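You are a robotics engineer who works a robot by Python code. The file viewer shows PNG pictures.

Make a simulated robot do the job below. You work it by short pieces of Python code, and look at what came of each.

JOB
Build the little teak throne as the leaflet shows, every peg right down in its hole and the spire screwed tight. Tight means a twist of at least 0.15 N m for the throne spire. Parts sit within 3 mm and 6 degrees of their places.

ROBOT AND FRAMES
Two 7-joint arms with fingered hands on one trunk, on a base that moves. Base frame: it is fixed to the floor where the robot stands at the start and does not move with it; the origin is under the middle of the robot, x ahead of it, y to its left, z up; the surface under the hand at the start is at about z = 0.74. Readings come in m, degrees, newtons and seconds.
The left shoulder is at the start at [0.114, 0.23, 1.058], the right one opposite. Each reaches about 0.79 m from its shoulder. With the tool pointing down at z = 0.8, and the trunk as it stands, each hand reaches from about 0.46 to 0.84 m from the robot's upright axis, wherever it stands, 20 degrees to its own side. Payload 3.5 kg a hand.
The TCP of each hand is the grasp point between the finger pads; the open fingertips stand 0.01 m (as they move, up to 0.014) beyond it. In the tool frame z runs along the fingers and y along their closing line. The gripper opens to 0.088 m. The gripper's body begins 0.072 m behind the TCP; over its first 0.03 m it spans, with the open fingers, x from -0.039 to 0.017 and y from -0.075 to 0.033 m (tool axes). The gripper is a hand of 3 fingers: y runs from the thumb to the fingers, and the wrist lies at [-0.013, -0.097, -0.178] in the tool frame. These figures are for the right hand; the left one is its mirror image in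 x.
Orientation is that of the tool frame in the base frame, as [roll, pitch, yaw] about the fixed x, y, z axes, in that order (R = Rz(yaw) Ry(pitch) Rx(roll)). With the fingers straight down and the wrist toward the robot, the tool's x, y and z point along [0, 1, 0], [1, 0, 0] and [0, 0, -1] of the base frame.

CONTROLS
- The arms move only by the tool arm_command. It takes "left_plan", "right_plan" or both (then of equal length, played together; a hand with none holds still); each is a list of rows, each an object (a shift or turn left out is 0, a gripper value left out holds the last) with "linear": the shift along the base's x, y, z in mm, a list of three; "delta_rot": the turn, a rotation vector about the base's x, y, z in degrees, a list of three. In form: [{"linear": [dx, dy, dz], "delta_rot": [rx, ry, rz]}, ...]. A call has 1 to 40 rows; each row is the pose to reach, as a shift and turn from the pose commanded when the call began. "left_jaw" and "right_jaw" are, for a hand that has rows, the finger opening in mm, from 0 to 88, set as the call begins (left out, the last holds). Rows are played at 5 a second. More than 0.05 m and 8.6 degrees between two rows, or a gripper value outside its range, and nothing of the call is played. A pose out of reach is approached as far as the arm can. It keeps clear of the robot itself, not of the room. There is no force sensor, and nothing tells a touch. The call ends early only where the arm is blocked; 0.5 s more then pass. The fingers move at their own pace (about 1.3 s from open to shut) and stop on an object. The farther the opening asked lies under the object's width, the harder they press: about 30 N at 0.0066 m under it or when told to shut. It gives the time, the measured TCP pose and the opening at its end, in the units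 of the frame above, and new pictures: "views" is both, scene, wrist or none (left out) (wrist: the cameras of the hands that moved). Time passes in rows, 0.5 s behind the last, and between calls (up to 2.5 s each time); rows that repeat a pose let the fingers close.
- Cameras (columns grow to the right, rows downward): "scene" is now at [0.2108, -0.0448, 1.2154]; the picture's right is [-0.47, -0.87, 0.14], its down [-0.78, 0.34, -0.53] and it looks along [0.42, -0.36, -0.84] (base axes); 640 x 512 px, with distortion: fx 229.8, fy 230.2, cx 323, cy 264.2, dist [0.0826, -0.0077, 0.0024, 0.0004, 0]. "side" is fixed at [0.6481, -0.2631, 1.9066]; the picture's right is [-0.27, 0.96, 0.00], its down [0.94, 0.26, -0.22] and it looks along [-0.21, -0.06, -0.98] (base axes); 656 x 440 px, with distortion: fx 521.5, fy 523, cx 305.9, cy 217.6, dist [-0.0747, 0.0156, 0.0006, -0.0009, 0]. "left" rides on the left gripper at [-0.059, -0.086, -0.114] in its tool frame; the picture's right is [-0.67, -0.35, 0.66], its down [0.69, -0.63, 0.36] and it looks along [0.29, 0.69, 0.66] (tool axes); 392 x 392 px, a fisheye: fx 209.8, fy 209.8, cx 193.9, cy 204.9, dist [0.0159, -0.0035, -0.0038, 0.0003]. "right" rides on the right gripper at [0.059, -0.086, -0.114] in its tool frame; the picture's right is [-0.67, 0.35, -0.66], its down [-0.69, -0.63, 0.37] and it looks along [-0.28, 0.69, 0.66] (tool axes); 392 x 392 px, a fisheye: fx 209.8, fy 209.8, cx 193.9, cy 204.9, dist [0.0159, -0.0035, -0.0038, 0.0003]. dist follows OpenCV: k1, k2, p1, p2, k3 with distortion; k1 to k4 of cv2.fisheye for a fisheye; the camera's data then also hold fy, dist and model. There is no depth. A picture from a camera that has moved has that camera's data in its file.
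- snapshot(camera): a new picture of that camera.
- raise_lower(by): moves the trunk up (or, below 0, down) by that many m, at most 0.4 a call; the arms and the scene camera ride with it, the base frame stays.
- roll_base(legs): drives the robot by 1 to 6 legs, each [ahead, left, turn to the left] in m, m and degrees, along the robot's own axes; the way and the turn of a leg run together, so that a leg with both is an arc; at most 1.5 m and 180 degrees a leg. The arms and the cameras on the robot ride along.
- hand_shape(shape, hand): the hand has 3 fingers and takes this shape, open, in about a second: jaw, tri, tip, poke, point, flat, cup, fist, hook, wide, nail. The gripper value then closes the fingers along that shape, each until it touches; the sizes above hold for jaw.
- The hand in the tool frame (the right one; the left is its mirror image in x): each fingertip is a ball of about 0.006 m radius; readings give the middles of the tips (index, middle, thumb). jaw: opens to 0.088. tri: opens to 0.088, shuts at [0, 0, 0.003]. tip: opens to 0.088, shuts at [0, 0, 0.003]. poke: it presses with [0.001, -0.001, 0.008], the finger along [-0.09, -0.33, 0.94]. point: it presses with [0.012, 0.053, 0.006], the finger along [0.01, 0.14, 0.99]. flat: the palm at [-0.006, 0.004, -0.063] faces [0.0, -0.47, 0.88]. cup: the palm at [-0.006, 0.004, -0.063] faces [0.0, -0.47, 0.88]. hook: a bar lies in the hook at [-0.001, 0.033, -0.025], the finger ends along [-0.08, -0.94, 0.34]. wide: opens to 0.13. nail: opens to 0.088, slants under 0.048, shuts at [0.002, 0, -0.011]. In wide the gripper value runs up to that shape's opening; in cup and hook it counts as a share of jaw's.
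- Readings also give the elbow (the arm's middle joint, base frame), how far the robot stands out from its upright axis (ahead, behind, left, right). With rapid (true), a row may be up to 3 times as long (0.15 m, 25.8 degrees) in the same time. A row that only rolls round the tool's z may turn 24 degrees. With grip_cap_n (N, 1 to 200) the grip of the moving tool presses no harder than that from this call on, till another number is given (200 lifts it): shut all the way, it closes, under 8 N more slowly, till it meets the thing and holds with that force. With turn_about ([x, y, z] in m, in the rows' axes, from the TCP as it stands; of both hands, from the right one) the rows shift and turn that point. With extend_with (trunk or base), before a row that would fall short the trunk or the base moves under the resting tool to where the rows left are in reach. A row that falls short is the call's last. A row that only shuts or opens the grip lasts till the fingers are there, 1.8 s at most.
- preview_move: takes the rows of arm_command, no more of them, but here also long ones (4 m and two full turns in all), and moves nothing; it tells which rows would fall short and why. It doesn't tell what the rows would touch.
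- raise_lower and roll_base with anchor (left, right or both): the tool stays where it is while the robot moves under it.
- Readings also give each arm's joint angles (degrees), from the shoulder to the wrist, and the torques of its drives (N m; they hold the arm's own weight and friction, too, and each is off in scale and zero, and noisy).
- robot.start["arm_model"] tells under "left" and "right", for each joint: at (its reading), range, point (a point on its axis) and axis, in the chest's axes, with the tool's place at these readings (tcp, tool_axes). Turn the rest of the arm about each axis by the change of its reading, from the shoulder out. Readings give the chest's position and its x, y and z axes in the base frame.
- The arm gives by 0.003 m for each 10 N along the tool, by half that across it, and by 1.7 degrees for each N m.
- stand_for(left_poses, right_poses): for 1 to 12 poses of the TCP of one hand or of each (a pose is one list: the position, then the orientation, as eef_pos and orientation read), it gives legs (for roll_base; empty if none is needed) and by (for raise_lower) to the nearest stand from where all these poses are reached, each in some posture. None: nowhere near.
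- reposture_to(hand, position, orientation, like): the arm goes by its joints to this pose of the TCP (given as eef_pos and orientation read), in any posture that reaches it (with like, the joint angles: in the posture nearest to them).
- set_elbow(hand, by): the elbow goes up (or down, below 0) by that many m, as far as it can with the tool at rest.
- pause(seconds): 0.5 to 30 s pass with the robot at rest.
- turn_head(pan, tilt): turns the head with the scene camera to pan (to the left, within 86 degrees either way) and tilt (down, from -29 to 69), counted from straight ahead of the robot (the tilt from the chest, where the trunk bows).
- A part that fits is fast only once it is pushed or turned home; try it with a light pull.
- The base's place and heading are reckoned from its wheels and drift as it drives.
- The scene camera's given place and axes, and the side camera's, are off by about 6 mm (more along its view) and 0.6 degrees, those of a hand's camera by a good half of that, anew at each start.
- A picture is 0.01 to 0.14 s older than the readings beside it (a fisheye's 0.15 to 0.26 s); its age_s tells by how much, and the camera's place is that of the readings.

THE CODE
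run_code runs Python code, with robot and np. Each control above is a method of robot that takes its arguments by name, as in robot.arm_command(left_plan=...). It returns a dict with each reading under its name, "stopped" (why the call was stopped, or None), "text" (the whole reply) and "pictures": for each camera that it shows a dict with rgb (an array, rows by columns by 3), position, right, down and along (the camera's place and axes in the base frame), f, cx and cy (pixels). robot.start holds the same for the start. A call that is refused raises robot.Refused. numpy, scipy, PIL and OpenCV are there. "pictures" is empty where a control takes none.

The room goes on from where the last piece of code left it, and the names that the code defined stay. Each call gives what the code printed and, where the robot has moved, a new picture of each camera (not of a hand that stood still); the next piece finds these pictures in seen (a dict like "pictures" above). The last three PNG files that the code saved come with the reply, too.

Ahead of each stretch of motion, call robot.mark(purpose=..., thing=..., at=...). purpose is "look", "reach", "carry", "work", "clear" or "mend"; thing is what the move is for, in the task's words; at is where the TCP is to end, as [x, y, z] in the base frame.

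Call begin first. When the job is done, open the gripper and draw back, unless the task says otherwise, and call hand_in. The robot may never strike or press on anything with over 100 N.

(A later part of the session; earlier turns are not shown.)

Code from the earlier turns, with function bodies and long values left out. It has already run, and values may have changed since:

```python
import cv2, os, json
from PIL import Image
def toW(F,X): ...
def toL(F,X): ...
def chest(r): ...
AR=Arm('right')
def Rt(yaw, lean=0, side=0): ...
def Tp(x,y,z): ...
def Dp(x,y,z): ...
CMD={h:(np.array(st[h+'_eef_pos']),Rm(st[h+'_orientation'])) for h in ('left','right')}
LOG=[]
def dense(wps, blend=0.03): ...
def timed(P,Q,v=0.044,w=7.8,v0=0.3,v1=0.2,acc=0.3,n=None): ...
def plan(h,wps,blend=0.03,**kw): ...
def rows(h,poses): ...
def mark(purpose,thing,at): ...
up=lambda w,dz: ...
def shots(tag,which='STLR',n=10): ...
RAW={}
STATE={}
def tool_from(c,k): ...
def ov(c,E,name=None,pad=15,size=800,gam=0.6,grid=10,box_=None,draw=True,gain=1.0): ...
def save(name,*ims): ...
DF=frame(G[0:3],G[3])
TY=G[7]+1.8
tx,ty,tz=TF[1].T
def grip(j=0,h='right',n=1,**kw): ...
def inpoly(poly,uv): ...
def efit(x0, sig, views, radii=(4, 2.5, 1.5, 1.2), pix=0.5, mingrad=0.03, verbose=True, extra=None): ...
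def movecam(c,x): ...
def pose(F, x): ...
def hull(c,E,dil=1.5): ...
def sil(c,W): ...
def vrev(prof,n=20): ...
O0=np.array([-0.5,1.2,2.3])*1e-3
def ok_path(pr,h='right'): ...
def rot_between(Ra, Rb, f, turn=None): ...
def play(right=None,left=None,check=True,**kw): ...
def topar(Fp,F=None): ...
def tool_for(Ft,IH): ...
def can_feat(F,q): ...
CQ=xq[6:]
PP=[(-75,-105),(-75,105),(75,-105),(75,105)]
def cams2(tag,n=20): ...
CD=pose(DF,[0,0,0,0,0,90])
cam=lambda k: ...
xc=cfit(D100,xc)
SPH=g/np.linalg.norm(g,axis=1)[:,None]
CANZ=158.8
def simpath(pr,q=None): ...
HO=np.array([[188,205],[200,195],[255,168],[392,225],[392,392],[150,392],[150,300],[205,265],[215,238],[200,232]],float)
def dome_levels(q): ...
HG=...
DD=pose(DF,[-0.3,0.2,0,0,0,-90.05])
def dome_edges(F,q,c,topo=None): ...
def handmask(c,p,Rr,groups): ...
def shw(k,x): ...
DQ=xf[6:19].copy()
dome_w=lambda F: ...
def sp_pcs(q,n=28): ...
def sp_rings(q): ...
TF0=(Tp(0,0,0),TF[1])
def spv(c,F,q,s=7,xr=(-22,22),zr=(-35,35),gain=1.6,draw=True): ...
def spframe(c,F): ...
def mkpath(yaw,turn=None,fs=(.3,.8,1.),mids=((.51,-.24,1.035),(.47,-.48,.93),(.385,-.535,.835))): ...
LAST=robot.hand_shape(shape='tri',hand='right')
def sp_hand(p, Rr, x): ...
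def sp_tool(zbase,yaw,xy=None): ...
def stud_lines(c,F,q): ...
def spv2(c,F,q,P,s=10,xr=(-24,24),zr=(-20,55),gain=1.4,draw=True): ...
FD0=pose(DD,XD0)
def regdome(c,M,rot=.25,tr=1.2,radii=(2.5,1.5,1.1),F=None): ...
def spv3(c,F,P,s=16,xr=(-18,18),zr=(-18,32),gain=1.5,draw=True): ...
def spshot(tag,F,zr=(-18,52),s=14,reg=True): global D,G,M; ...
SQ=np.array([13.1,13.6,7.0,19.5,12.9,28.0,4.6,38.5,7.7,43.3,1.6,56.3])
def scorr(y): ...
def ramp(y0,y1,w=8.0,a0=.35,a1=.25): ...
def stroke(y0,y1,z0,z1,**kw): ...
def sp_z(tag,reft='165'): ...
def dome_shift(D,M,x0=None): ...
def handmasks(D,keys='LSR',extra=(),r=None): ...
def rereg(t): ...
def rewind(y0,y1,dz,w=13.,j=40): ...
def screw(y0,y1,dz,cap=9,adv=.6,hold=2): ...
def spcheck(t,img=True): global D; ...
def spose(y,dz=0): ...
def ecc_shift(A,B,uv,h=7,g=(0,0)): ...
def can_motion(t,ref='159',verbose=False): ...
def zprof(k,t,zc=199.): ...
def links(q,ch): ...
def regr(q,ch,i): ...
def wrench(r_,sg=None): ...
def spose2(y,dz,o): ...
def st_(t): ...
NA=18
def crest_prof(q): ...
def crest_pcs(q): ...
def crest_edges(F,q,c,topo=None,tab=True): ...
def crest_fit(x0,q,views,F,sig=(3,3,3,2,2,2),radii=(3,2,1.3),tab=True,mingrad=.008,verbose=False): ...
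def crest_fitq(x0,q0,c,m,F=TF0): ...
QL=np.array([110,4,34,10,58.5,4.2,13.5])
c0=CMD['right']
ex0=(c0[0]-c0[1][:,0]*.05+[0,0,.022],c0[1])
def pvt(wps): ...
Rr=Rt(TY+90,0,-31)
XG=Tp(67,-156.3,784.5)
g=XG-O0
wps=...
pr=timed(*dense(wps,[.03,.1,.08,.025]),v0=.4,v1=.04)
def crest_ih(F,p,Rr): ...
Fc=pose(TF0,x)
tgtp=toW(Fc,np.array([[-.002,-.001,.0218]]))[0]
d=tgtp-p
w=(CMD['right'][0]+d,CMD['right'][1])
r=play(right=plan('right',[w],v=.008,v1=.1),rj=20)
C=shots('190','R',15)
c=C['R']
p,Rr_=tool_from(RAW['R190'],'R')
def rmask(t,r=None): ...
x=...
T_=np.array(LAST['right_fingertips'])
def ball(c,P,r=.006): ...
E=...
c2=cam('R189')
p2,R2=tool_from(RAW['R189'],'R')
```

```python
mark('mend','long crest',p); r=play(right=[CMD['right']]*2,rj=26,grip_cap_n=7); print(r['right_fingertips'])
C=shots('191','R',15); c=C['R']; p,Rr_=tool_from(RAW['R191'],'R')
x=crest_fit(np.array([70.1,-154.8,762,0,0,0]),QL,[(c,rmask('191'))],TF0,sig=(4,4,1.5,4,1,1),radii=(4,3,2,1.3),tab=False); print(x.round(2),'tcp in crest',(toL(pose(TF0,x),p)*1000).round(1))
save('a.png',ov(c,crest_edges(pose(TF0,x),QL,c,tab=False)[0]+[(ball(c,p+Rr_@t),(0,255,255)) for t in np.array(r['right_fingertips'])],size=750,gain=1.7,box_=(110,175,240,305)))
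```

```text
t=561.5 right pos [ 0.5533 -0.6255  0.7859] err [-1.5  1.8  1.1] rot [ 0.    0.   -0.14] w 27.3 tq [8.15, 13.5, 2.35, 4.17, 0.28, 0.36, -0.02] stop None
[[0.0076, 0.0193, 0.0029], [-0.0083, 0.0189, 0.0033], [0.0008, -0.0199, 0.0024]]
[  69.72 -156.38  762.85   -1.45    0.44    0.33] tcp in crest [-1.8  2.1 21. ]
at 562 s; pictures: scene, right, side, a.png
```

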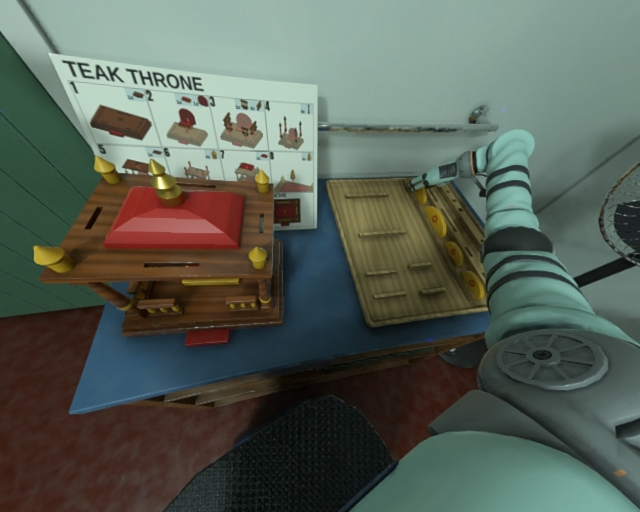

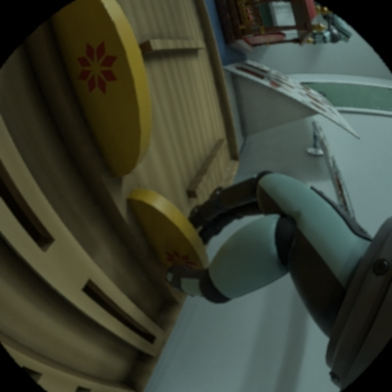

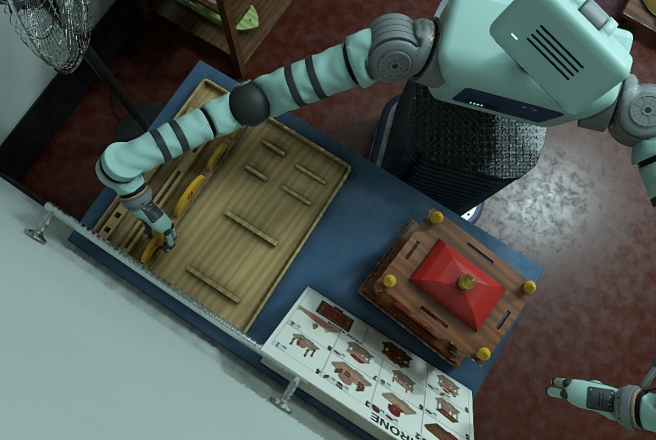

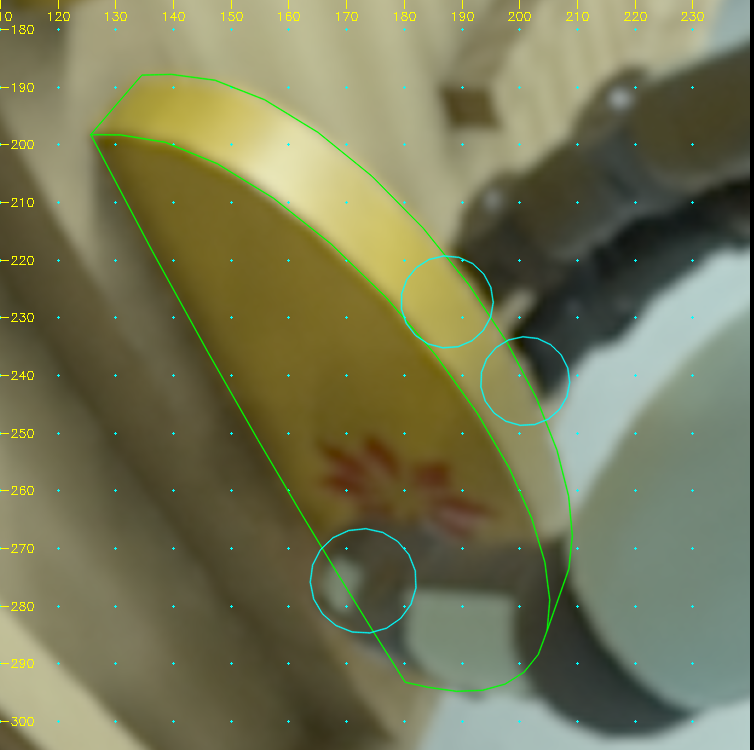

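```python
w=(CMD['right'][0]-ty*.0025,CMD['right'][1]); mark('reach','long crest',p-ty*.0025); r=play(right=[w,w],quiet=True)
def crest_R(t,x0,q,F=TF0,sig=(4,4,1.5,4,1,1),tab=False,radii=(4,3,2,1.3)):
    C=shots(t,'R',15); c=C['R']; p,Rr_=tool_from(RAW['R'+t],'R')
    x=crest_fit(np.array(x0,float),q,[(c,rmask(t))],F,sig=sig,radii=radii,tab=tab); print(t,x.round(2),'tcp in crest',(toL(pose(F,x),p)*1000).round(1))
    save('a.png',ov(c,crest_edges(pose(F,x),q,c,tab=tab)[0]+[(ball(c,p+Rr_@t_),(0,255,255)) for t_ in np.array(LAST['right_fingertips'])],size=750,gain=1.7,pad=15)); return x,p,Rr_
x,p,Rr_=crest_R('192',[69.7,-156,762.7,0,0,.3],QL)
if abs(toL(pose(TF0,x),p)[1])<.0013:
    r=grip(0,grip_cap_n=7); x,p,Rr_=crest_R('193',x,QL)
```

```text
192 [  69.7  -157.36  762.93   -1.67    0.36    0.36] tcp in crest [-1.7  1.1 21.2]
t=563.5 right pos [ 0.5547 -0.6288  0.7846] err [ 0.7  0.9 -0.2] rot [ 0.    0.   -0.14] w 6.7 tq [7.92, 13.75, 2.38, 4.3, 0.28, 0.24, 0.03] stop None
tips [[7.5, 8.1, 4.4], [-6.4, 7.8, 3.1], [-0.1, -10.8, 1.8]]
193 [  69.35 -158.23  763.18    2.48    0.41    0.13] tcp in crest [-1.2  3.5 20.9]
at 564 s; pictures: scene, right, side, a.png
```

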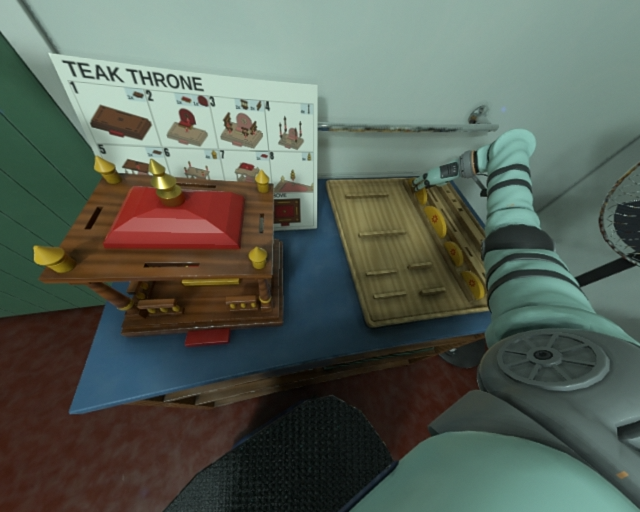

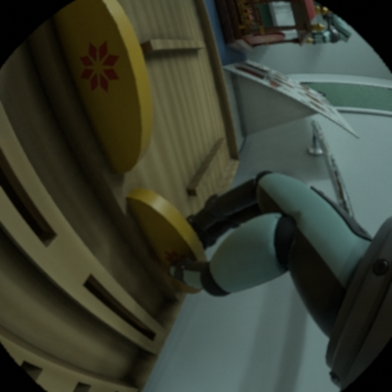

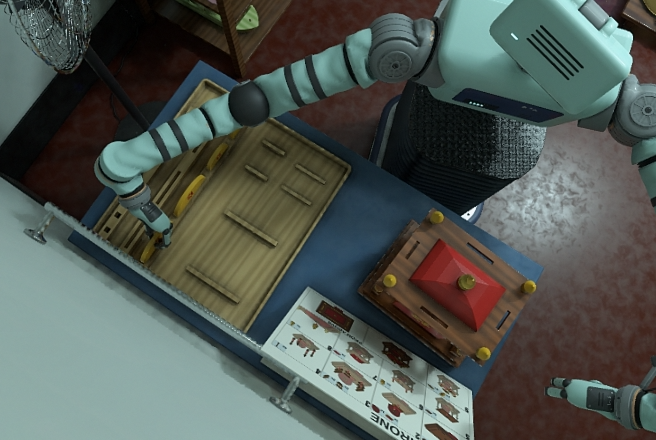

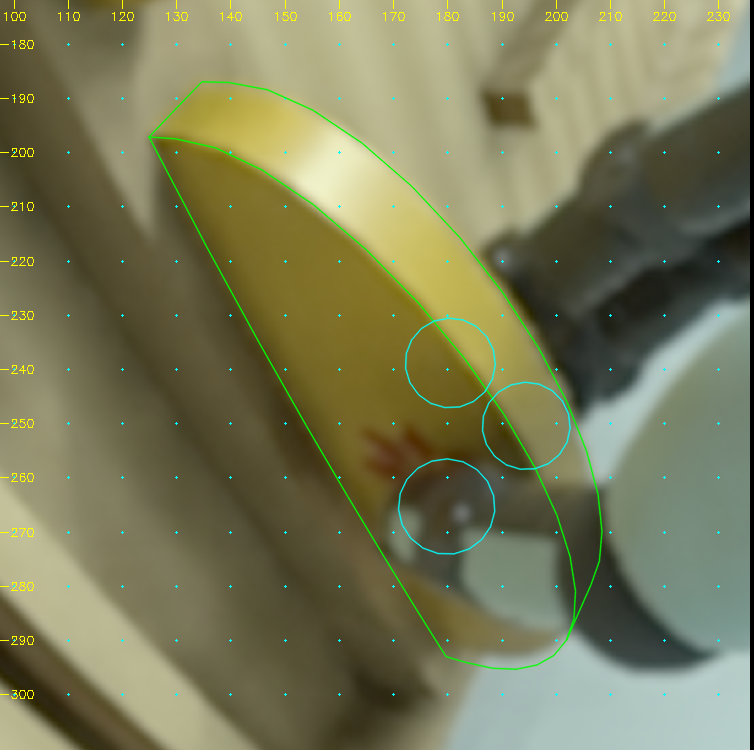

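```python
def crest_IH(x,p,Rr_,F=TF0): Fc=pose(F,x); return (Rr_.T@(Fc[0]-p),Rr_.T@Fc[1])
IH=crest_IH(np.array([69.5,-157.3,762.9,2,.3,.1]),p,Rr_); print((IH[0]*1000).round(1))
def crest_pts(q): return np.vstack(crest_pcs(q))/1000
OBS=[(Dp(x_,y_,z_),r_) for x_ in (-75,75) for y_ in (-105,105) for z_,r_ in ((168,.008),(178,.012),(190,.007))]+[(Dp(0,0,z_),r_) for z_,r_ in ((205,.015),(225,.014),(241,.009),(251,.004))]
def clearance(pr,IH,q):
    th=np.array([[0,-11,2,7],[0,-16,-16,10],[0,-28,-42,13],[0,-26,-62,18],[7,11,3,7],[-7,11,3,7],[9,18,-16,9],[-9,18,-16,9],[10,25,-36,10],[-10,25,-36,10],[0,25,-64,16],[-5,-10,-85,22],[-12,-50,-118,36],[65,-90,-120,24],[30,-75,-115,15]])/1000
    out=[]
    for w in pr:
        Fc=(w[0]+O0+w[1]@IH[0],w[1]@IH[1]); P=np.vstack([toW(Fc,crest_pts(q)),w[0]+O0+th[:,:3]@w[1].T]); rr=np.r_[np.zeros(len(P)-len(th)),th[:,3]]
        d=min((np.linalg.norm(P-o_,axis=1)-rr-r_).min() for o_,r_ in OBS)
        Lr=np.array([toL(TF0,a)*1000 for a in P]); dr=(np.hypot(Lr[:,0]-127.3,Lr[:,2]-923.5)-8.7-rr*1000); dr=np.where(Lr[:,1]<200,dr,999).min()
        Ld=np.array([toL(DF,a)*1000 for a in P]); ins=(abs(Ld[:,0])<95+rr*1000)&(abs(Ld[:,1])<125+rr*1000)
        hz=158.8+np.where((abs(Ld[:,0])<50+rr*700)&(abs(Ld[:,1])<79+rr*700),np.minimum(np.interp(abs(Ld[:,0]),[16,27,40,48.5],[40,34,22.6,9]),np.interp(abs(Ld[:,1]),[16,40,62,77],[40,34,22.6,9])),0)
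        dz=np.where(ins,Ld[:,2]-rr*1000-hz,999).min(); out.append((round(d*1000),round(dr),round(dz)))
    return out
def crest_carry(T_,IH,q,mids,fs,first,top=.035,F=DD,slow=(.002,.007,.016)):
    c0=CMD['right']; tg=tool_for(pose(F,T_),IH); tg=(tg[0]-O0,tg[1]); p0=[up(c0,z) for z in slow]
    wps=[p0[-1],(c0[0]+first,c0[1])]+[(np.array(m),rot_between(c0[1],tg[1],f)) for m,f in zip(mids,fs)]+[up(tg,top),tg]
    return p0+timed(*dense(wps,[.03]+[.1]*len(mids)+[.025]),v0=.6,v1=.04),tg
pr,tg=crest_carry([0,-75,178,0,0,0],IH,QL,[(.49,-.47,.93),(.43,-.20,1.04)],(.2,.8),np.array([0,0,.05])-tx*.015,top=.04)
print(len(pr),ok_path(pr+[up(tg,-.025)])); S_=simpath(pr)
for s_,cl in zip(S_,clearance(pr,IH,QL)): print((toL(DF,s_[:3])*1000).round(0),s_[3:6].round(3),s_[6:].round(0),cl)
```

```text
[ 9.9 -1.6 18.9]
25 (True, 'every row is in reach')
[ 292. -549.    6.] [ 0.252 -0.487  0.931] [  46.   62.   27.   36.  112. -109.  -89.    0.] (444, 69, 999)
[ 292. -549.   11.] [ 0.252 -0.488  0.933] [  46.   63.   27.   37.  113. -110.  -88.    0.] (443, 68, 999)
[ 292. -549.   20.] [ 0.251 -0.489  0.936] [  46.   63.   27.   38.  113. -111.  -86.    0.] (441, 67, 999)
[ 285. -549.   38.] [ 0.24  -0.494  0.933] [  43.   64.   28.   44.  116. -113.  -81.    0.] (435, 74, 999)
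[ 269. -539.   62.] [ 0.215 -0.501  0.921] [  35.   64.   30.   57.  120. -112.  -71.    0.] (416, 78, 999)
[ 245. -512.   83.] [ 0.183 -0.506  0.907] [  26.   63.   33.   75.  119. -107.  -59.    0.] (378, 73, 999)
[ 221. -484.  105.] [ 0.161 -0.51   0.903] [  21.   63.   35.   89.  117. -103.  -47.    0.] (341, 76, 999)
[ 197. -456.  125.] [ 0.145 -0.514  0.908] [ 16.  64.  36. 101. 113. -99. -34.   0.] (305, 87, 999)
[ 174. -427.  145.] [ 0.136 -0.521  0.92 ] [ 14.  67.  36. 112. 109. -96. -20.   0.] (270, 105, 999)
[ 150. -396.  163.] [ 0.134 -0.529  0.945] [ 12.  72.  34. 121. 104. -95.  -2.   0.] (235, 127, 999)
[ 128. -365.  179.] [ 0.141 -0.537  0.986] [ 13.  81.  31. 128. 101. -95.  17.   0.] (203, 151, 999)
[ 106. -335.  194.] [ 0.153 -0.537  1.051] [ 17.  93.  24. 134. 100. -94.  38.   0.] (176, 176, 999)
[  85. -306.  208.] [ 0.149 -0.501  1.17 ] [ 22. 117.  14. 136. 100. -80.  54.   0.] (151, 202, 999)
[  65. -277.  223.] [ 0.148 -0.433  1.254] [ 16. 138.  19. 136. 105. -71.  67.   0.] (124, 228, 999)
[  43. -244.  236.] [ 0.175 -0.402  1.269] [  5. 144.  37. 132. 115. -83.  81.   0.] (103, 256, 999)
[  22. -209.  246.] [ 0.248 -0.401  1.23 ] [ -27.  144.   75.  126.  127. -116.  105.    0.] (89, 281, 137)
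[   2. -172.  251.] [ 0.248 -0.401  1.231] [ -27.  144.   78.  125.  131. -119.  112.   43.] (62, 304, 73)
[ -17. -133.  251.] [ 0.244 -0.4    1.235] [ -25.  144.   78.  125.  134. -118.  117.   84.] (48, 999, 60)
[-33. -94. 248.] [ 0.242 -0.399  1.236] [ -24.  144.   78.  125.  134. -116.  120.  125.] (42, 999, 37)
[-48. -57. 243.] [ 0.24  -0.399  1.238] [ -24.  144.   78.  125.  135. -113.  123.  163.] (28, 999, 50)
[-61. -26. 240.] [ 0.239 -0.399  1.238] [ -23.  144.   78.  125.  135. -111.  125.  196.] (27, 999, 49)
[-70.  -3. 231.] [ 0.241 -0.399  1.237] [ -24.  144.   78.  125.  135. -108.  128.  219.] (34, 999, 40)
[-72.   1. 213.] [ 0.246 -0.4    1.233] [ -26.  144.   78.  126.  132. -107.  129.  224.] (30, 999, 22)
[-72.   1. 201.] [ 0.249 -0.401  1.229] [ -28.  144.   78.  127.  131. -106.  130.  224.] (26, 999, 10)
[-72.   1. 197.] [ 0.25  -0.401  1.228] [ -28.  144.   78.  127.  130. -106.  130.  225.] (25, 999, 6)
at 564 s; pictures: scene, side
```

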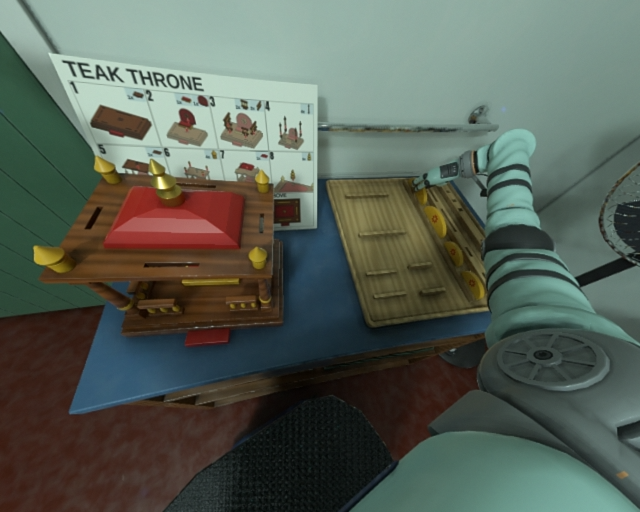

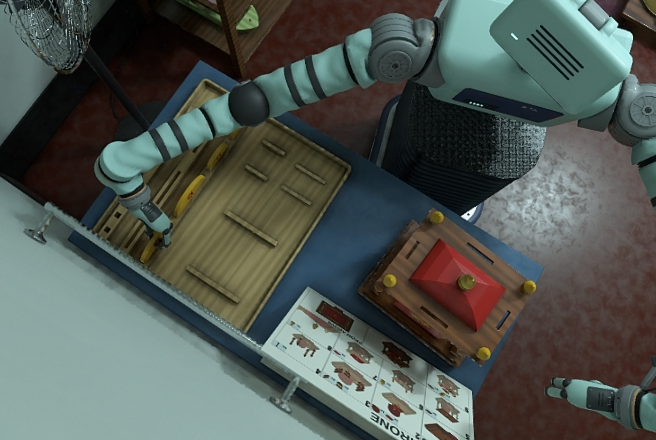

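```python
r_=robot.preview_move(right_plan=rows('right',pr)); print(r_['text'][:900]); print(r_.keys())
for r_,c_ in LOG:
    if 362<r_['time']<400: print(r_['time'],r_['right_eef_pos'],r_['right_orientation'],r_['right_joint angles'],r_['right_elbow'])
```

```text
every row is in reach
right fingertips at the last pose, as now bent (base frame): [[0.441, 0.018, 0.97], [0.437, 0.008, 0.978], [0.422, 0.021, 0.976]]
dict_keys(['stopped', 'text', 'every row is in reach', 'right fingertips at the last pose, as now bent (base frame)', 'pictures'])
363.0 [0.199, -0.6179, 0.7762] [179.9, -4.9, 114.3] [-13.3, 40.6, 73.1, 91.8, 136.8, -137.5, -9.6] [-0.0188, -0.455, 0.8475]
364.7 [0.1969, -0.6198, 0.7595] [179.9, -5.0, 114.3] [-11.9, 39.0, 72.8, 90.7, 134.5, -137.6, -11.9] [-0.0138, -0.4518, 0.8379]
366.8 [0.197, -0.6198, 0.7596] [179.9, -4.9, 114.3] [-11.9, 39.0, 72.8, 90.8, 134.4, -137.6, -11.9] [-0.0138, -0.4518, 0.8379]
369.7 [0.218, -0.6433, 0.7869] [180.0, -5.1, 154.2] [-22.1, 66.4, 50.6, 68.7, 160.1, -138.9, -46.2] [0.0151, -0.5222, 0.9551]
373.0 [0.2107, -0.6409, 0.7799] [179.7, 44.8, 116.2] [1.0, 15.1, 89.4, 116.7, 102.3, -112.1, -63.3] [0.0198, -0.3491, 0.7537]
375.1 [0.2094, -0.642, 0.76] [179.6, 44.9, 116.2] [2.5, 13.3, 89.7, 114.6, 100.3, -110.8, -67.9] [0.0249, -0.3391, 0.7503]
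376.6 [0.2094, -0.642, 0.7599] [179.6, 44.9, 116.2] [2.5, 13.3, 89.7, 114.6, 100.3, -110.8, -67.9] [0.0272, -0.3383, 0.748]
377.5 [0.2094, -0.6413, 0.7678] [179.8, 44.8, 116.2] [1.6, 13.7, 89.4, 115.6, 101.1, -110.9, -66.4] [0.0211, -0.3383, 0.7486]
380.7 [0.3805, -0.3979, 0.9908] [-178.0, -13.6, 116.4] [-28.3, 86.4, 68.4, 114.9, 146.9, -93.6, 25.4] [0.0611, -0.5432, 1.0535]
383.4 [0.3897, -0.0817, 0.9747] [-177.2, -38.9, 116.4] [-27.3, 129.5, 55.3, 133.2, 134.9, -25.3, 45.6] [0.2145, -0.4628, 1.1898]
385.4 [0.3915, -0.0832, 0.9672] [178.8, -37.8, 118.5] [-25.2, 129.0, 51.7, 135.1, 127.5, -21.0, 47.6] [0.207, -0.4651, 1.192]
386.6 [0.3914, -0.0818, 0.9645] [178.3, -36.9, 118.9] [-23.5, 129.9, 49.8, 136.0, 124.2, -19.3, 49.7] [0.2093, -0.4623, 1.1934]
388.0 [0.3901, -0.0818, 0.9519] [178.1, -36.9, 118.9] [-23.9, 131.1, 47.2, 136.7, 120.2, -15.6, 50.2] [0.2154, -0.4606, 1.1944]
391.1 [0.4162, -0.1351, 1.0254] [179.9, -21.8, 130.3] [-23.4, 126.1, 62.0, 120.8, 150.0, -53.5, 29.3] [0.1976, -0.4742, 1.1892]
397.8 [0.3368, -0.3557, 0.7846] [-179.9, 0.0, 162.8] [96.5, 122.3, -113.0, 129.3, 144.1, -44.9, -68.3] [0.0894, -0.5227, 1.1246]
399.6 [0.3381, -0.3552, 0.7548] [-179.9, 0.0, 162.8] [94.7, 117.7, -117.1, 127.1, 144.4, -38.4, -75.0] [0.1127, -0.5262, 1.1218]
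at 564 s; pictures: scene, side
```

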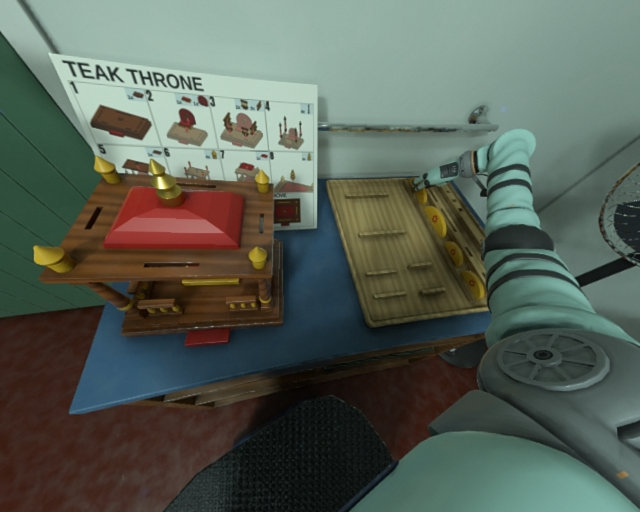

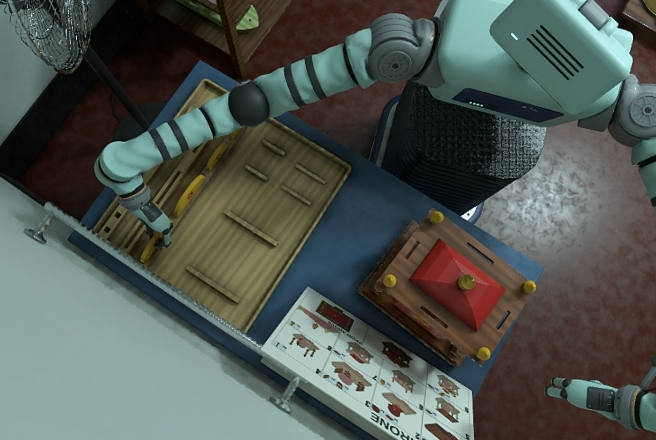

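```python
rng=np.random.default_rng(0); ch=chest(LAST)
def sols(w,n=150):
    out=[]
    for i in range(n):
        q0=rng.uniform(AR.rg[:,0]+5,AR.rg[:,1]-5); q,e=AR.ik(w[0],w[1],q0,ch,it=80,mar=1)
        if e<1e-3: out.append(np.r_[AR.fk(q,ch)[2][3],q])
    return np.array(out)
for i in (8,13,17,len(pr)-1):
    S1=sols(pr[i]); print(i,pr[i][0].round(3),len(S1),'elbow z range',S1[:,2].min().round(3),S1[:,2].max().round(3))
    S1=S1[np.argsort(S1[:,2])]
    for s_ in S1[np.linspace(0,len(S1)-1,6).astype(int)]: print('    ',s_[:3].round(3),s_[3:].round(0))
```

```text
code11:38: RuntimeWarning: divide by zero encountered in scalar divide
  dq=np.degrees(dq); dq*=min(1,20/np.abs(dq).max()); q=np.clip(q+dq,s.rg[:,0]+mar,s.rg[:,1]-mar)
8 [ 0.492 -0.471  0.925] 109 elbow z range 0.833 1.301
     [ 0.261 -0.413  0.833] [  43.   37.   48.  113.  125. -163.    8.]
     [ 0.143 -0.516  0.91 ] [  16.   65.   36.  112. -133.  100.  100.]
     [ 0.422 -0.216  1.056] [109.  14. 100. 115.  56. 163. -49.]
     [ 0.087 -0.521  1.129] [104. 124. -95. 115. -77.  40. 112.]
     [ 0.131 -0.453  1.239] [  23.  139.  -38.  112. -160.  -22. -115.]
     [ 0.249 -0.351  1.301] [169.  54. 141. 112.  67.  52.  -8.]
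13 [ 0.45  -0.29   1.003] 91 elbow z range 0.938 1.278
     [ 0.347 -0.062  0.938] [  90.  -22.   41.  141.    9. -163.  -18.]
     [ 0.346 -0.061  0.938] [ 90. -22.  42. 141.  43. 162.  16.]
     [ 0.258 -0.5    1.079] [  77.   86.  -26.  140. -159.  134.  169.]
     [ 0.203 -0.491  1.151] [ -57.  122.   99.  133.  106. -106.   75.]
     [ 0.191 -0.48   1.208] [ 169.   95. -133.  141. -134.   92. -159.]
     [ 0.133 -0.404  1.278] [ 21. 146.  12. 136. 105. -60.  64.]
17 [ 0.431 -0.127  1.032] 30 elbow z range 1.215 1.323
     [ 0.359 -0.318  1.215] [ 134.   52.  -80.  121. -160.  161. -162.]
     [ 0.352 -0.317  1.225] [ 137.   53.  -83.  121.  158. -153.  154.]
     [ 0.332 -0.312  1.252] [ 145.   53.  -92.  121. -136.  138. -144.]
     [ 0.315 -0.305  1.272] [ 151.   52. -100.  121. -127.  128. -138.]
     [ 0.261 -0.272  1.32 ] [ 168.   47. -119.  121. -106.  103. -128.]
     [ 0.257 -0.268  1.323] [ 169.   46. -120.  121.  138. -102.  115.]
24 [0.432 0.018 0.977] 23 elbow z range 1.194 1.286
     [ 0.375 -0.154  1.194] [ 137.   20.  -88.   91. -151.  158. -146.]
     [ 0.369 -0.151  1.203] [ 139.   21.  -91.   91.  163. -151.  166.]
     [ 0.363 -0.149  1.212] [ 141.   20.  -93.   91.  160. -145.  161.]
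     [ 0.345 -0.141  1.234] [ 147.   20. -100.   91. -122.  133. -128.]
     [ 0.301 -0.116  1.268] [ 158.   16. -113.   91.  -99.  114. -122.]
     [ 0.252 -0.083  1.286] [ 169.   10. -126.   90.  -79.   98. -122.]
at 564 s; pictures: none, as the robot has not moved
```

```python
mark('carry','long crest',tg[0]); r=play(right=pr); print(r['right_joint angles'],r['right_elbow'],r['right_fingertips'])
D=cams2('194'); p,Rr_=tool_from(RAW['R194'],'R'); x0=topar((p+Rr_@IH[0],Rr_@IH[1]),DD); print(x0.round(2))
def cshow(D,x,q,keys='LSR',size=520,name='a.png',slot=None,pad=10,draw=True):
    ims=[]
    for k in keys:
        c=D[k]; E=crest_edges(pose(DD,x),q,c)[0]; a=np.vstack([c.proj(e) for e in E]); lo=a.min(0)-pad; hi=a.max(0)+pad; m=(lo+hi)/2; h=(hi-lo).max()/2
        ims.append(ov(c,E+[(e,(0,255,255)) for e in can_feat(pose(CD,xc),CQ)[4:8]],size=size,gain=1.4,box_=(m[0]-h,m[1]-h,m[0]+h,m[1]+h),draw=draw))
    save(name,*ims)
cshow(D,x0,QL); cshow(D,x0,QL,name='b.png',draw=False)
```

```text
t=570.1 right pos [0.4328 0.0176 0.9782] err [ 0.5 -0.4  0.8] rot [-0.07 -0.01 -0.04] w 5.7 tq [10.59, 7.25, 3.7, -3.36, -0.34, -0.32, -0.01] stop None
[149.8, 19.6, -102.4, 91.9, 156.4, -129.0, 146.7] [0.3328, -0.1364, 1.247] [[0.0082, 0.0069, 0.0033], [-0.0064, 0.0078, 0.0031], [-0.0001, -0.0108, 0.0018]]
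L 15 [ 0.02  1.87  0.87 -0.23 -0.12 -0.16] 0.07
S 8 [-0.22  0.22  0.39 -0.   -0.    0.09] 0.09
[  1.32 -74.31 175.34  -0.03  -0.04   0.04]
Traceback (most recent call last):
  File "code355", line 9, in <module>
    cshow(D,x0,QL); cshow(D,x0,QL,name='b.png',draw=False)
    ~~~~~^^^^^^^^^
  File "code355", line 6, in cshow
    c=D[k]; E=crest_edges(pose(DD,x),q,c)[0]; a=np.vstack([c.proj(e) for e in E]); lo=a.min(0)-pad; hi=a.max(0)+pad; m=(lo+hi)/2; h=(hi-lo).max()/2
              ~~~~~~~~~~~^^^^^^^^^^^^^^^^
  File "code341", line 26, in crest_edges
    u_=np.linspace(0,1,41); X=np.outer(1-u_,T_(*a))+np.outer(u_,T_(*b)); ok=~inpoly(Hh,c.proj(toW(F,X/1000)))
                                                                             ~~~~~~^^^^^^^^^^^^^^^^^^^^^^^^^^
  File "code28", line 21, in inpoly
    def inpoly(poly,uv): return np.array([cv2.pointPolygonTest(np.array(poly,np.float32),(float(u),float(v)),False)>=0 for u,v in uv],bool)
                                                               ~~~~~~~~^^^^^^^^^^^^^^^^^
TypeError: float() argument must be a string or a real number, not 'function'
at 570 s; pictures: scene, right, side
```

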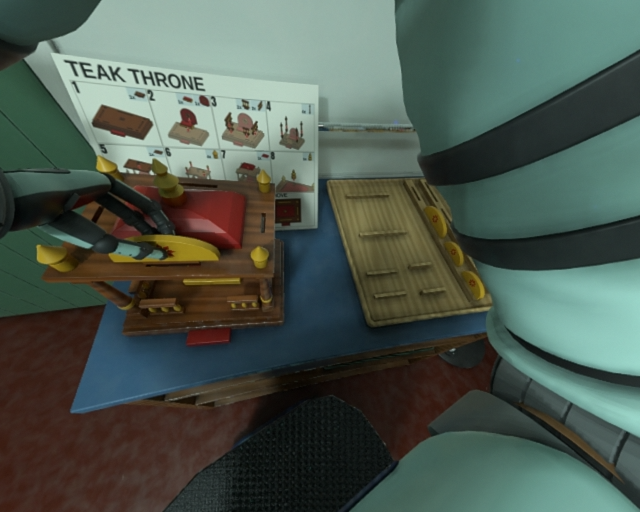

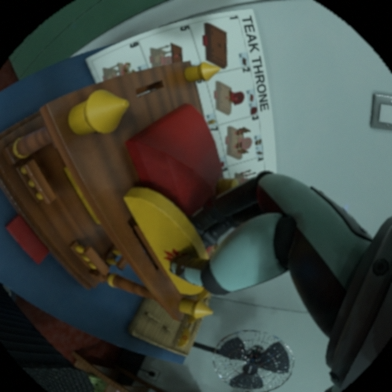

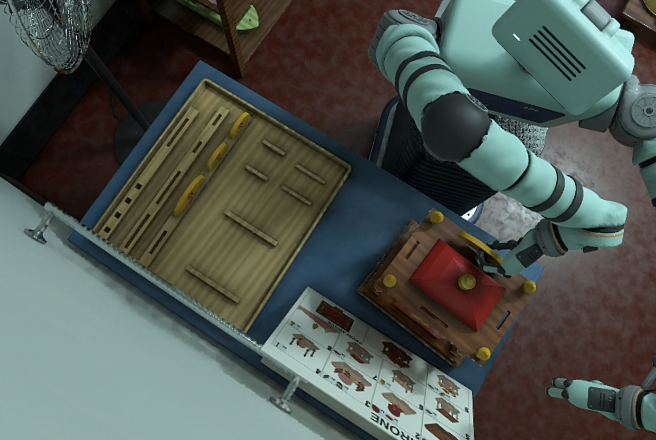

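```python
_inpoly=inpoly
def inpoly(poly,uv): return poly(uv) if callable(poly) else _inpoly(poly,uv)
cshow(D,x0,QL); cshow(D,x0,QL,name='b.png',draw=False)
```

```text
at 570 s; pictures: a.png, b.png
```

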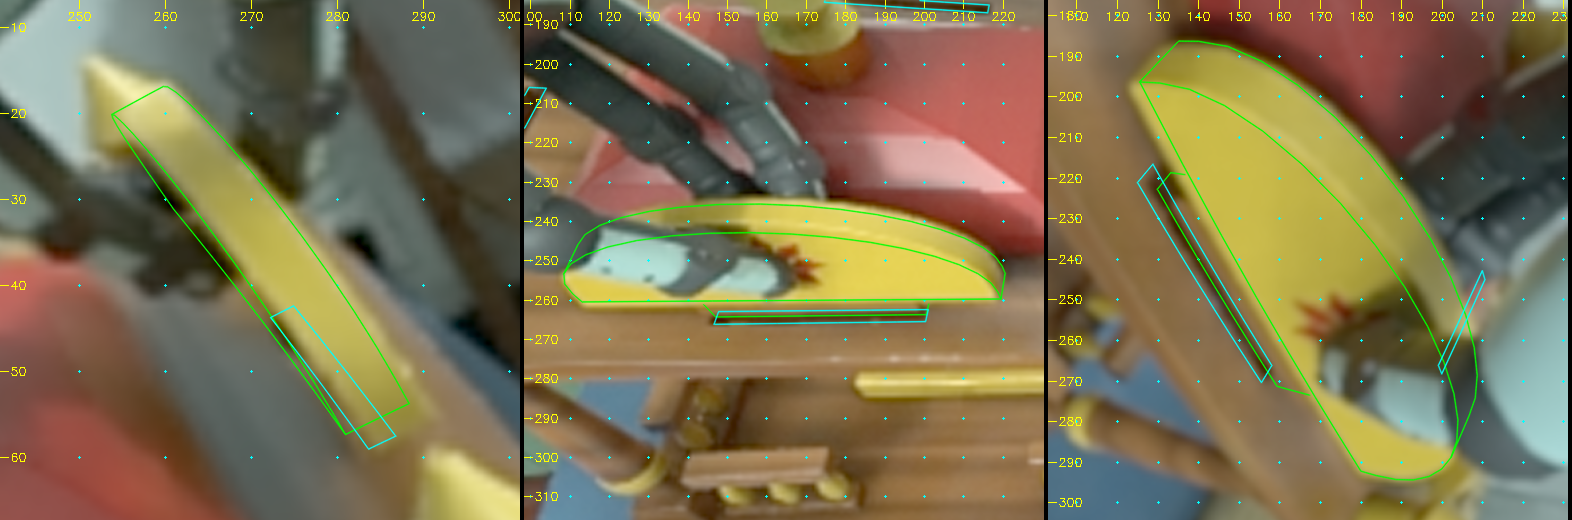

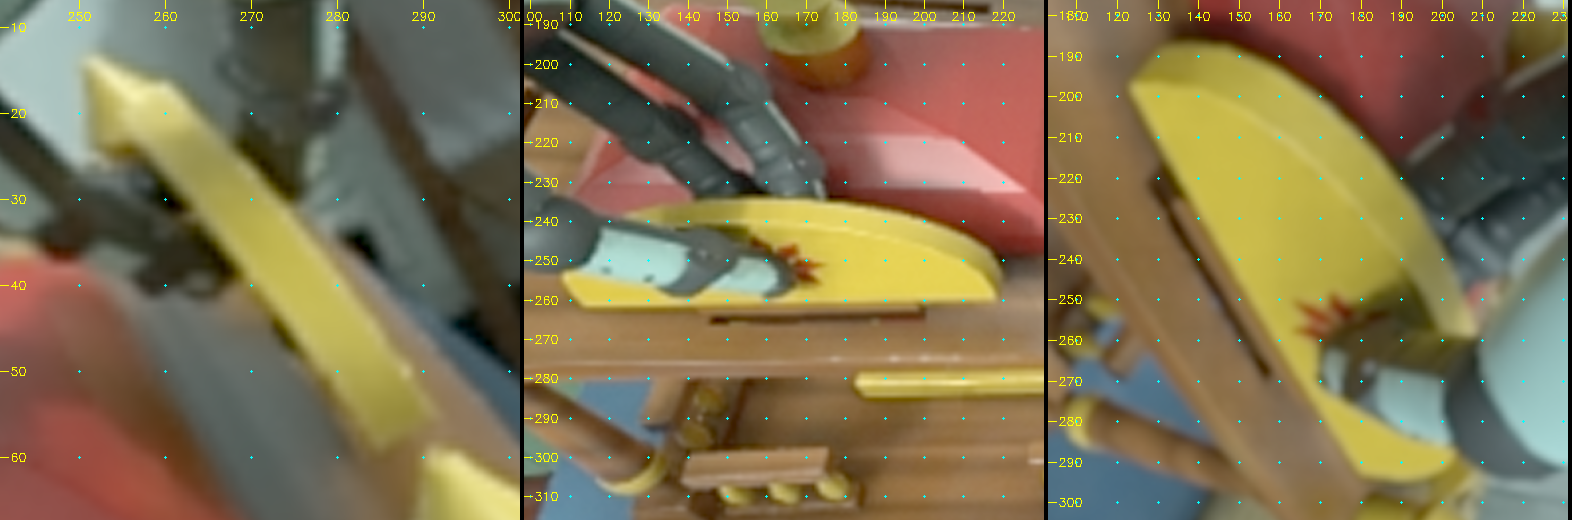

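```python
def capverts(): return [toW((Dp(pp[0],pp[1],CANZ),DF[1]),vrev([(8.5,-1),(12,19),(2,40)])/1000) for pp in PP]
SPV=toW(pose(DF,[0,0,197,0,0,0]),np.vstack(sp_pcs(SQ))/1000)
DOMEV=toW(FD0,np.array([[sx*a,sy*b,z] for a,b,z in dome_levels(DQ) for sx in(-1,1) for sy in(-1,1)])/1000)
PLACED=[]  # (pose params in DD, q) of crests already in
def crestV(x,q,i=None): P=crest_pcs(q); return toW(pose(DD,x),(np.vstack(P) if i is None else P[i])/1000)
def occl(D,keys='LSTR',r=None):
    p,Rr=tool_from(D['R'].nom,'R'); M,(_,_,g)=handmasks(D,keys=keys,r=r)
    cap_=lambda pts:np.vstack([np.array(q[:3])+q[3]*SPH for q in pts])
    ex_=[cap_([(-12,-50,-116,38),(-13,-80,-155,34)]),cap_([(65,-90,-120,26),(10,-70,-115,14)])]
    for k in keys:
        if k!='R':
            for e in ex_:
                w=p+(e/1000)@Rr.T
                if ((w-D[k].p)@D[k].R[:,2]).min()>.02: M[k]+=handmask(D[k],p,Rr,[e])
    return M,(p,Rr,g)
def canreg(c,M,xcr,q,tr,rot,radii=(2.5,1.5,1.1)):
    Fc_=pose(CD,xc); E1=can_feat(Fc_,CQ)[4:]; E2=dome_edges(FD0,DQ,c)[0][:-1]
    hl=lambda V,d=1.5:hull(c,sil(c,[V]),d)
    base=M+[hl(v) for v in capverts()]+[hl(SPV)]+([hl(crestV(xcr,q,0),2),hl(crestV(xcr,q,1),1.2)] if xcr is not None else [])+[hl(crestV(a,b,0)) for a,b in PLACED]
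    x=efit(np.zeros(6),[tr]*3+[rot]*3,[((lambda x:(movecam(c,x),E1)),base+[hl(DOMEV)]),((lambda x:(movecam(c,x),E2)),base)],radii=radii,mingrad=.008,verbose=False)
    return movecam(c,x),x
def crest_views(D,G,x,q,keys,r=None):
    M,(p,Rr,g)=occl(D,keys,r); V=[]
    for k in keys:
        c=G[k]; Fc=pose(DD,x); cl=toL(Fc,c.p); m=[]
        # only the digits on the camera's side of the crest hide it
        for grp in g:
            w=p+(grp/1000)@Rr.T; side=toL(Fc,w.mean(0))
            if np.sign(side[1])==np.sign(cl[1]) or abs(cl[1])<.03 or side[2]>.06: m+=handmask(c,p,Rr,[grp])
        if k=='R': m+=[HG]
        else: m+=M[k][len(g):]
        for v in capverts()+[SPV,DOMEV]+[crestV(a,b,0) for a,b in PLACED]:
            dv=v.mean(0)-c.p; dc=Fc[0]-c.p
            if np.linalg.norm(dv)<np.linalg.norm(dc): m+=[hull(c,sil(c,[v]),1.5)]
        V.append((c,m))
    return V
print(D['S'].R.round(2), (D['S'].R[:,2]).round(2))
xg=x0+[0,-1,0,-6,0,0]
M,_=occl(D); G={}
for k,tr,rot in (('L',1,.15),('S',1,.15),('T',1,.05),('R',2,.4)):
    G[k],e=canreg(D[k],M[k],xg,QL,tr,rot); P_=pose(DD,xg)[0]; print(k,e.round(2),(G[k].proj(P_)-D[k].proj(P_)).round(2))
x=xg
for it in range(2): x=crest_fit(x,QL,crest_views(D,G,x,QL,'LSTR'),DD,sig=(3,3,3,6,3,3),radii=(3,2,1.3) if it==0 else (1.5,1.1),tab=False); print(x.round(2))
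for ks in ('LS','LR','SR','LST'): print(ks,crest_fit(x,QL,crest_views(D,G,x,QL,ks),DD,sig=(3,3,3,6,3,3),radii=(1.5,1.1),tab=False).round(2))
cshow(G,x,QL,keys='LSRT',size=390); cshow(G,x,QL,keys='SR',size=780,name='b.png')
```

```text
[[-0.47 -0.78  0.41]
 [-0.87  0.34 -0.36]
 [ 0.14 -0.53 -0.84]] [ 0.41 -0.36 -0.84]
L [ 0.16 -0.07  0.21 -0.01  0.12  0.09] [[0.47 0.2 ]]
S [-0.24 -0.41 -0.62  0.02 -0.08  0.04] [[-0.27 -0.02]]
T [ 0.25 -0.08  0.56  0.01 -0.01  0.01] [[-0.06 -0.16]]
R [-2.72  3.    0.01 -0.35 -0.51  0.19] [[ 1.16 -1.18]]
[  0.21 -75.26 176.09  -3.76  -2.7    0.99]
[  0.14 -75.58 176.18  -4.55  -2.78   0.89]
LS [  1.64 -76.41 177.27  -4.76  -2.61   0.21]
LR [ -0.21 -77.26 175.97  -6.58  -1.86  -0.3 ]
SR [  0.59 -74.94 174.83  -5.47  -2.01   0.89]
LST [  1.11 -75.98 176.47  -5.12  -1.73   0.8 ]
at 570 s; pictures: a.png, b.png
```

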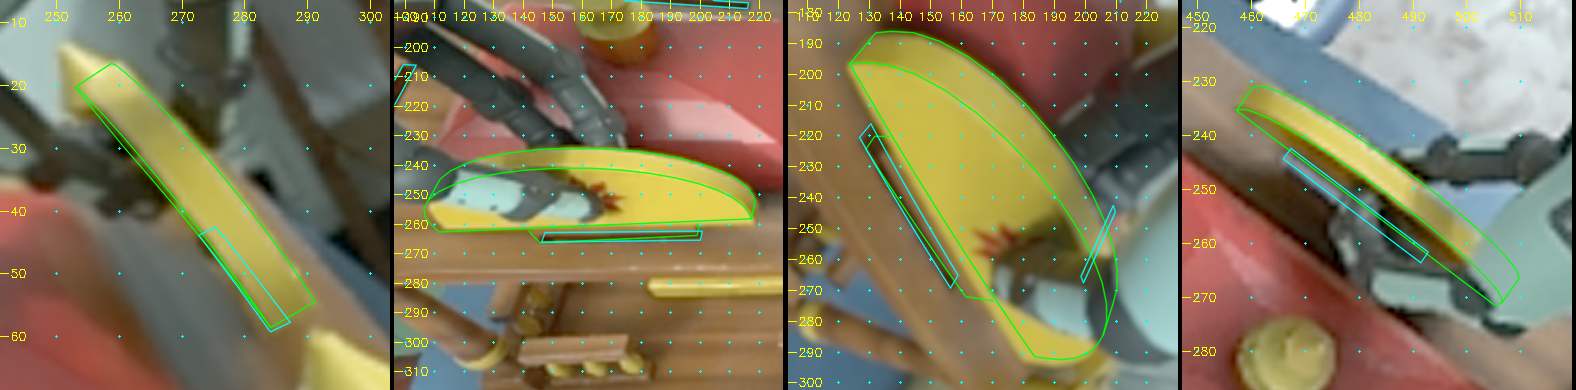

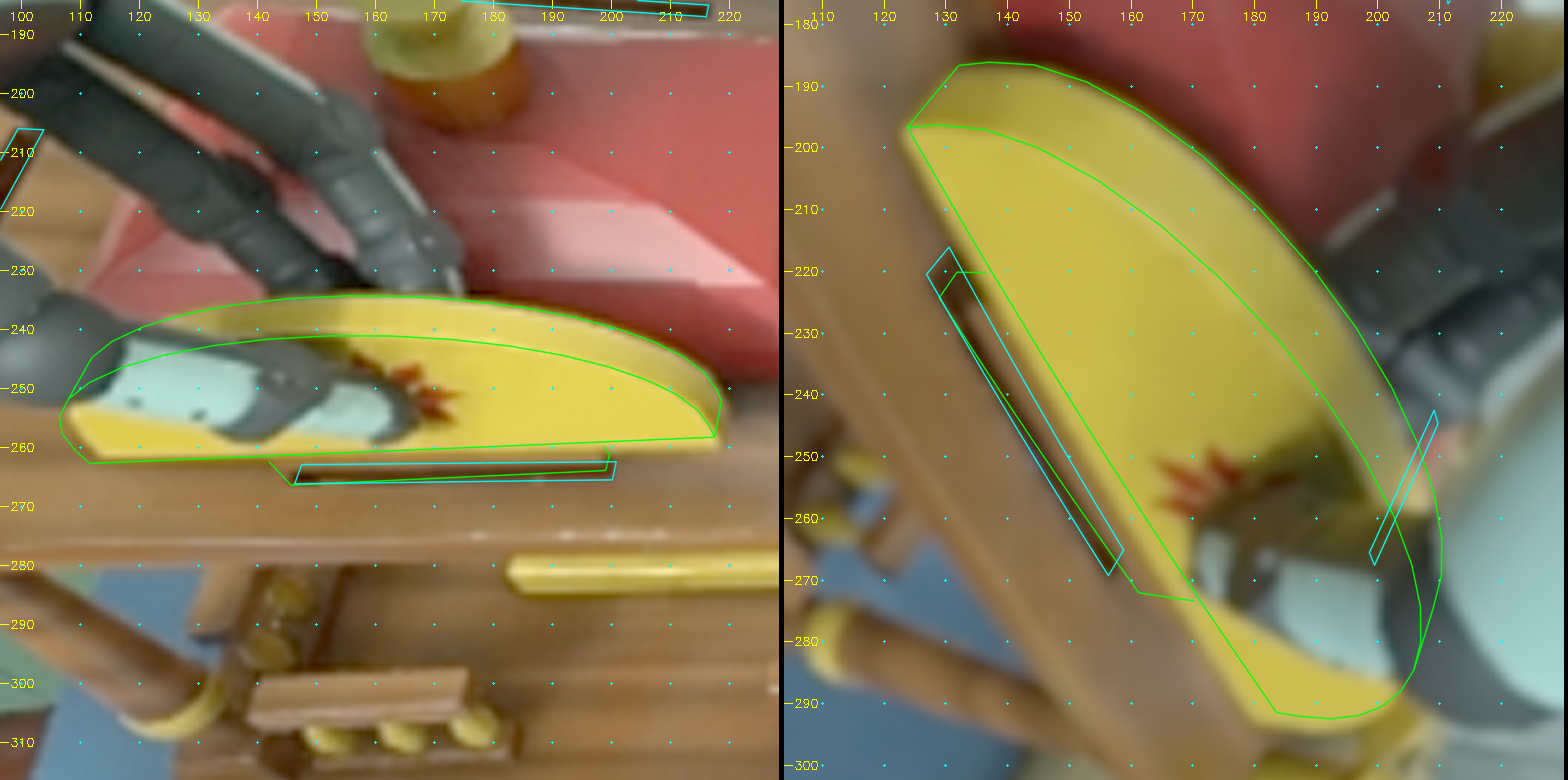

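```python
_crest_edges=crest_edges
def crest_edges(F,q,c,topo=None,tab=True):
    E,topo=_crest_edges(F,q,c,topo,tab); out=[]
    for e,tp in zip(E,topo):
        n=10 if (tp[0]=='P' and tp[1][0]==NA+2 and tp[1][1]==tp[2][1]) else (4 if tp[0]=='T' and tp[1][0]!=tp[2][0] else 1)
        out.append(e[0]+(e[1]-e[0])*np.linspace(0,1,n+1)[:,None])
    return out,topo
x=np.array([1,-76.5,176,-6,0,0.])
for it in range(2): V=crest_views(D,G,x,QL,'LSTR'); x=crest_fit(x,QL,V,DD,sig=(3,3,3,6,3,3),radii=(3,2,1.3) if it==0 else (1.5,1.1),tab=False); print(x.round(2))
pts=efit.pts
def cshow2(G,x,q,keys,pts=None,size=390,name='a.png',pad=8):
    ims=[]
    for i,k in enumerate(keys):
        c=G[k]; E=crest_edges(pose(DD,x),q,c)[0]; a=np.vstack([c.proj(e) for e in E]); lo=a.min(0)-pad; hi=a.max(0)+pad; m=(lo+hi)/2; h=(hi-lo).max()/2; bx=(m[0]-h,m[1]-h,m[0]+h,m[1]+h)
        im=ov(c,E,size=size,gain=1.4,box_=bx).copy(); s=size/(2*h)
        if pts is not None:
            for u_ in pts[i]: cv2.circle(im,(int((u_[0]-bx[0]+.5)*s-s/2),int((u_[1]-bx[1]+.5)*s-s/2)),2,(255,0,255),-1)
        ims.append(im)
    Image.fromarray(np.vstack([np.hstack(ims[:2]),np.hstack(ims[2:4])]) if len(ims)==4 else np.hstack(ims)).save(name)
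cshow2(G,x,QL,'LSTR',pts,size=640)
for ks in ('LS','LR','SR','LST'): print(ks,crest_fit(x,QL,crest_views(D,G,x,QL,ks),DD,sig=(3,3,3,6,3,3),radii=(1.5,1.1),tab=False).round(2))
```

```text
[  0.5  -75.84 175.79  -5.09  -1.4    0.54]
[  0.5  -75.98 175.88  -5.29  -1.32   0.47]
LS [  2.57 -76.83 177.07  -5.89  -1.4   -0.06]
LR [  0.03 -77.3  175.67  -6.19  -0.36  -0.47]
SR [  1.43 -75.04 174.28  -6.53  -1.4    0.07]
LST [  1.7  -76.36 176.33  -6.07  -0.51   0.59]
at 570 s; pictures: a.png
```

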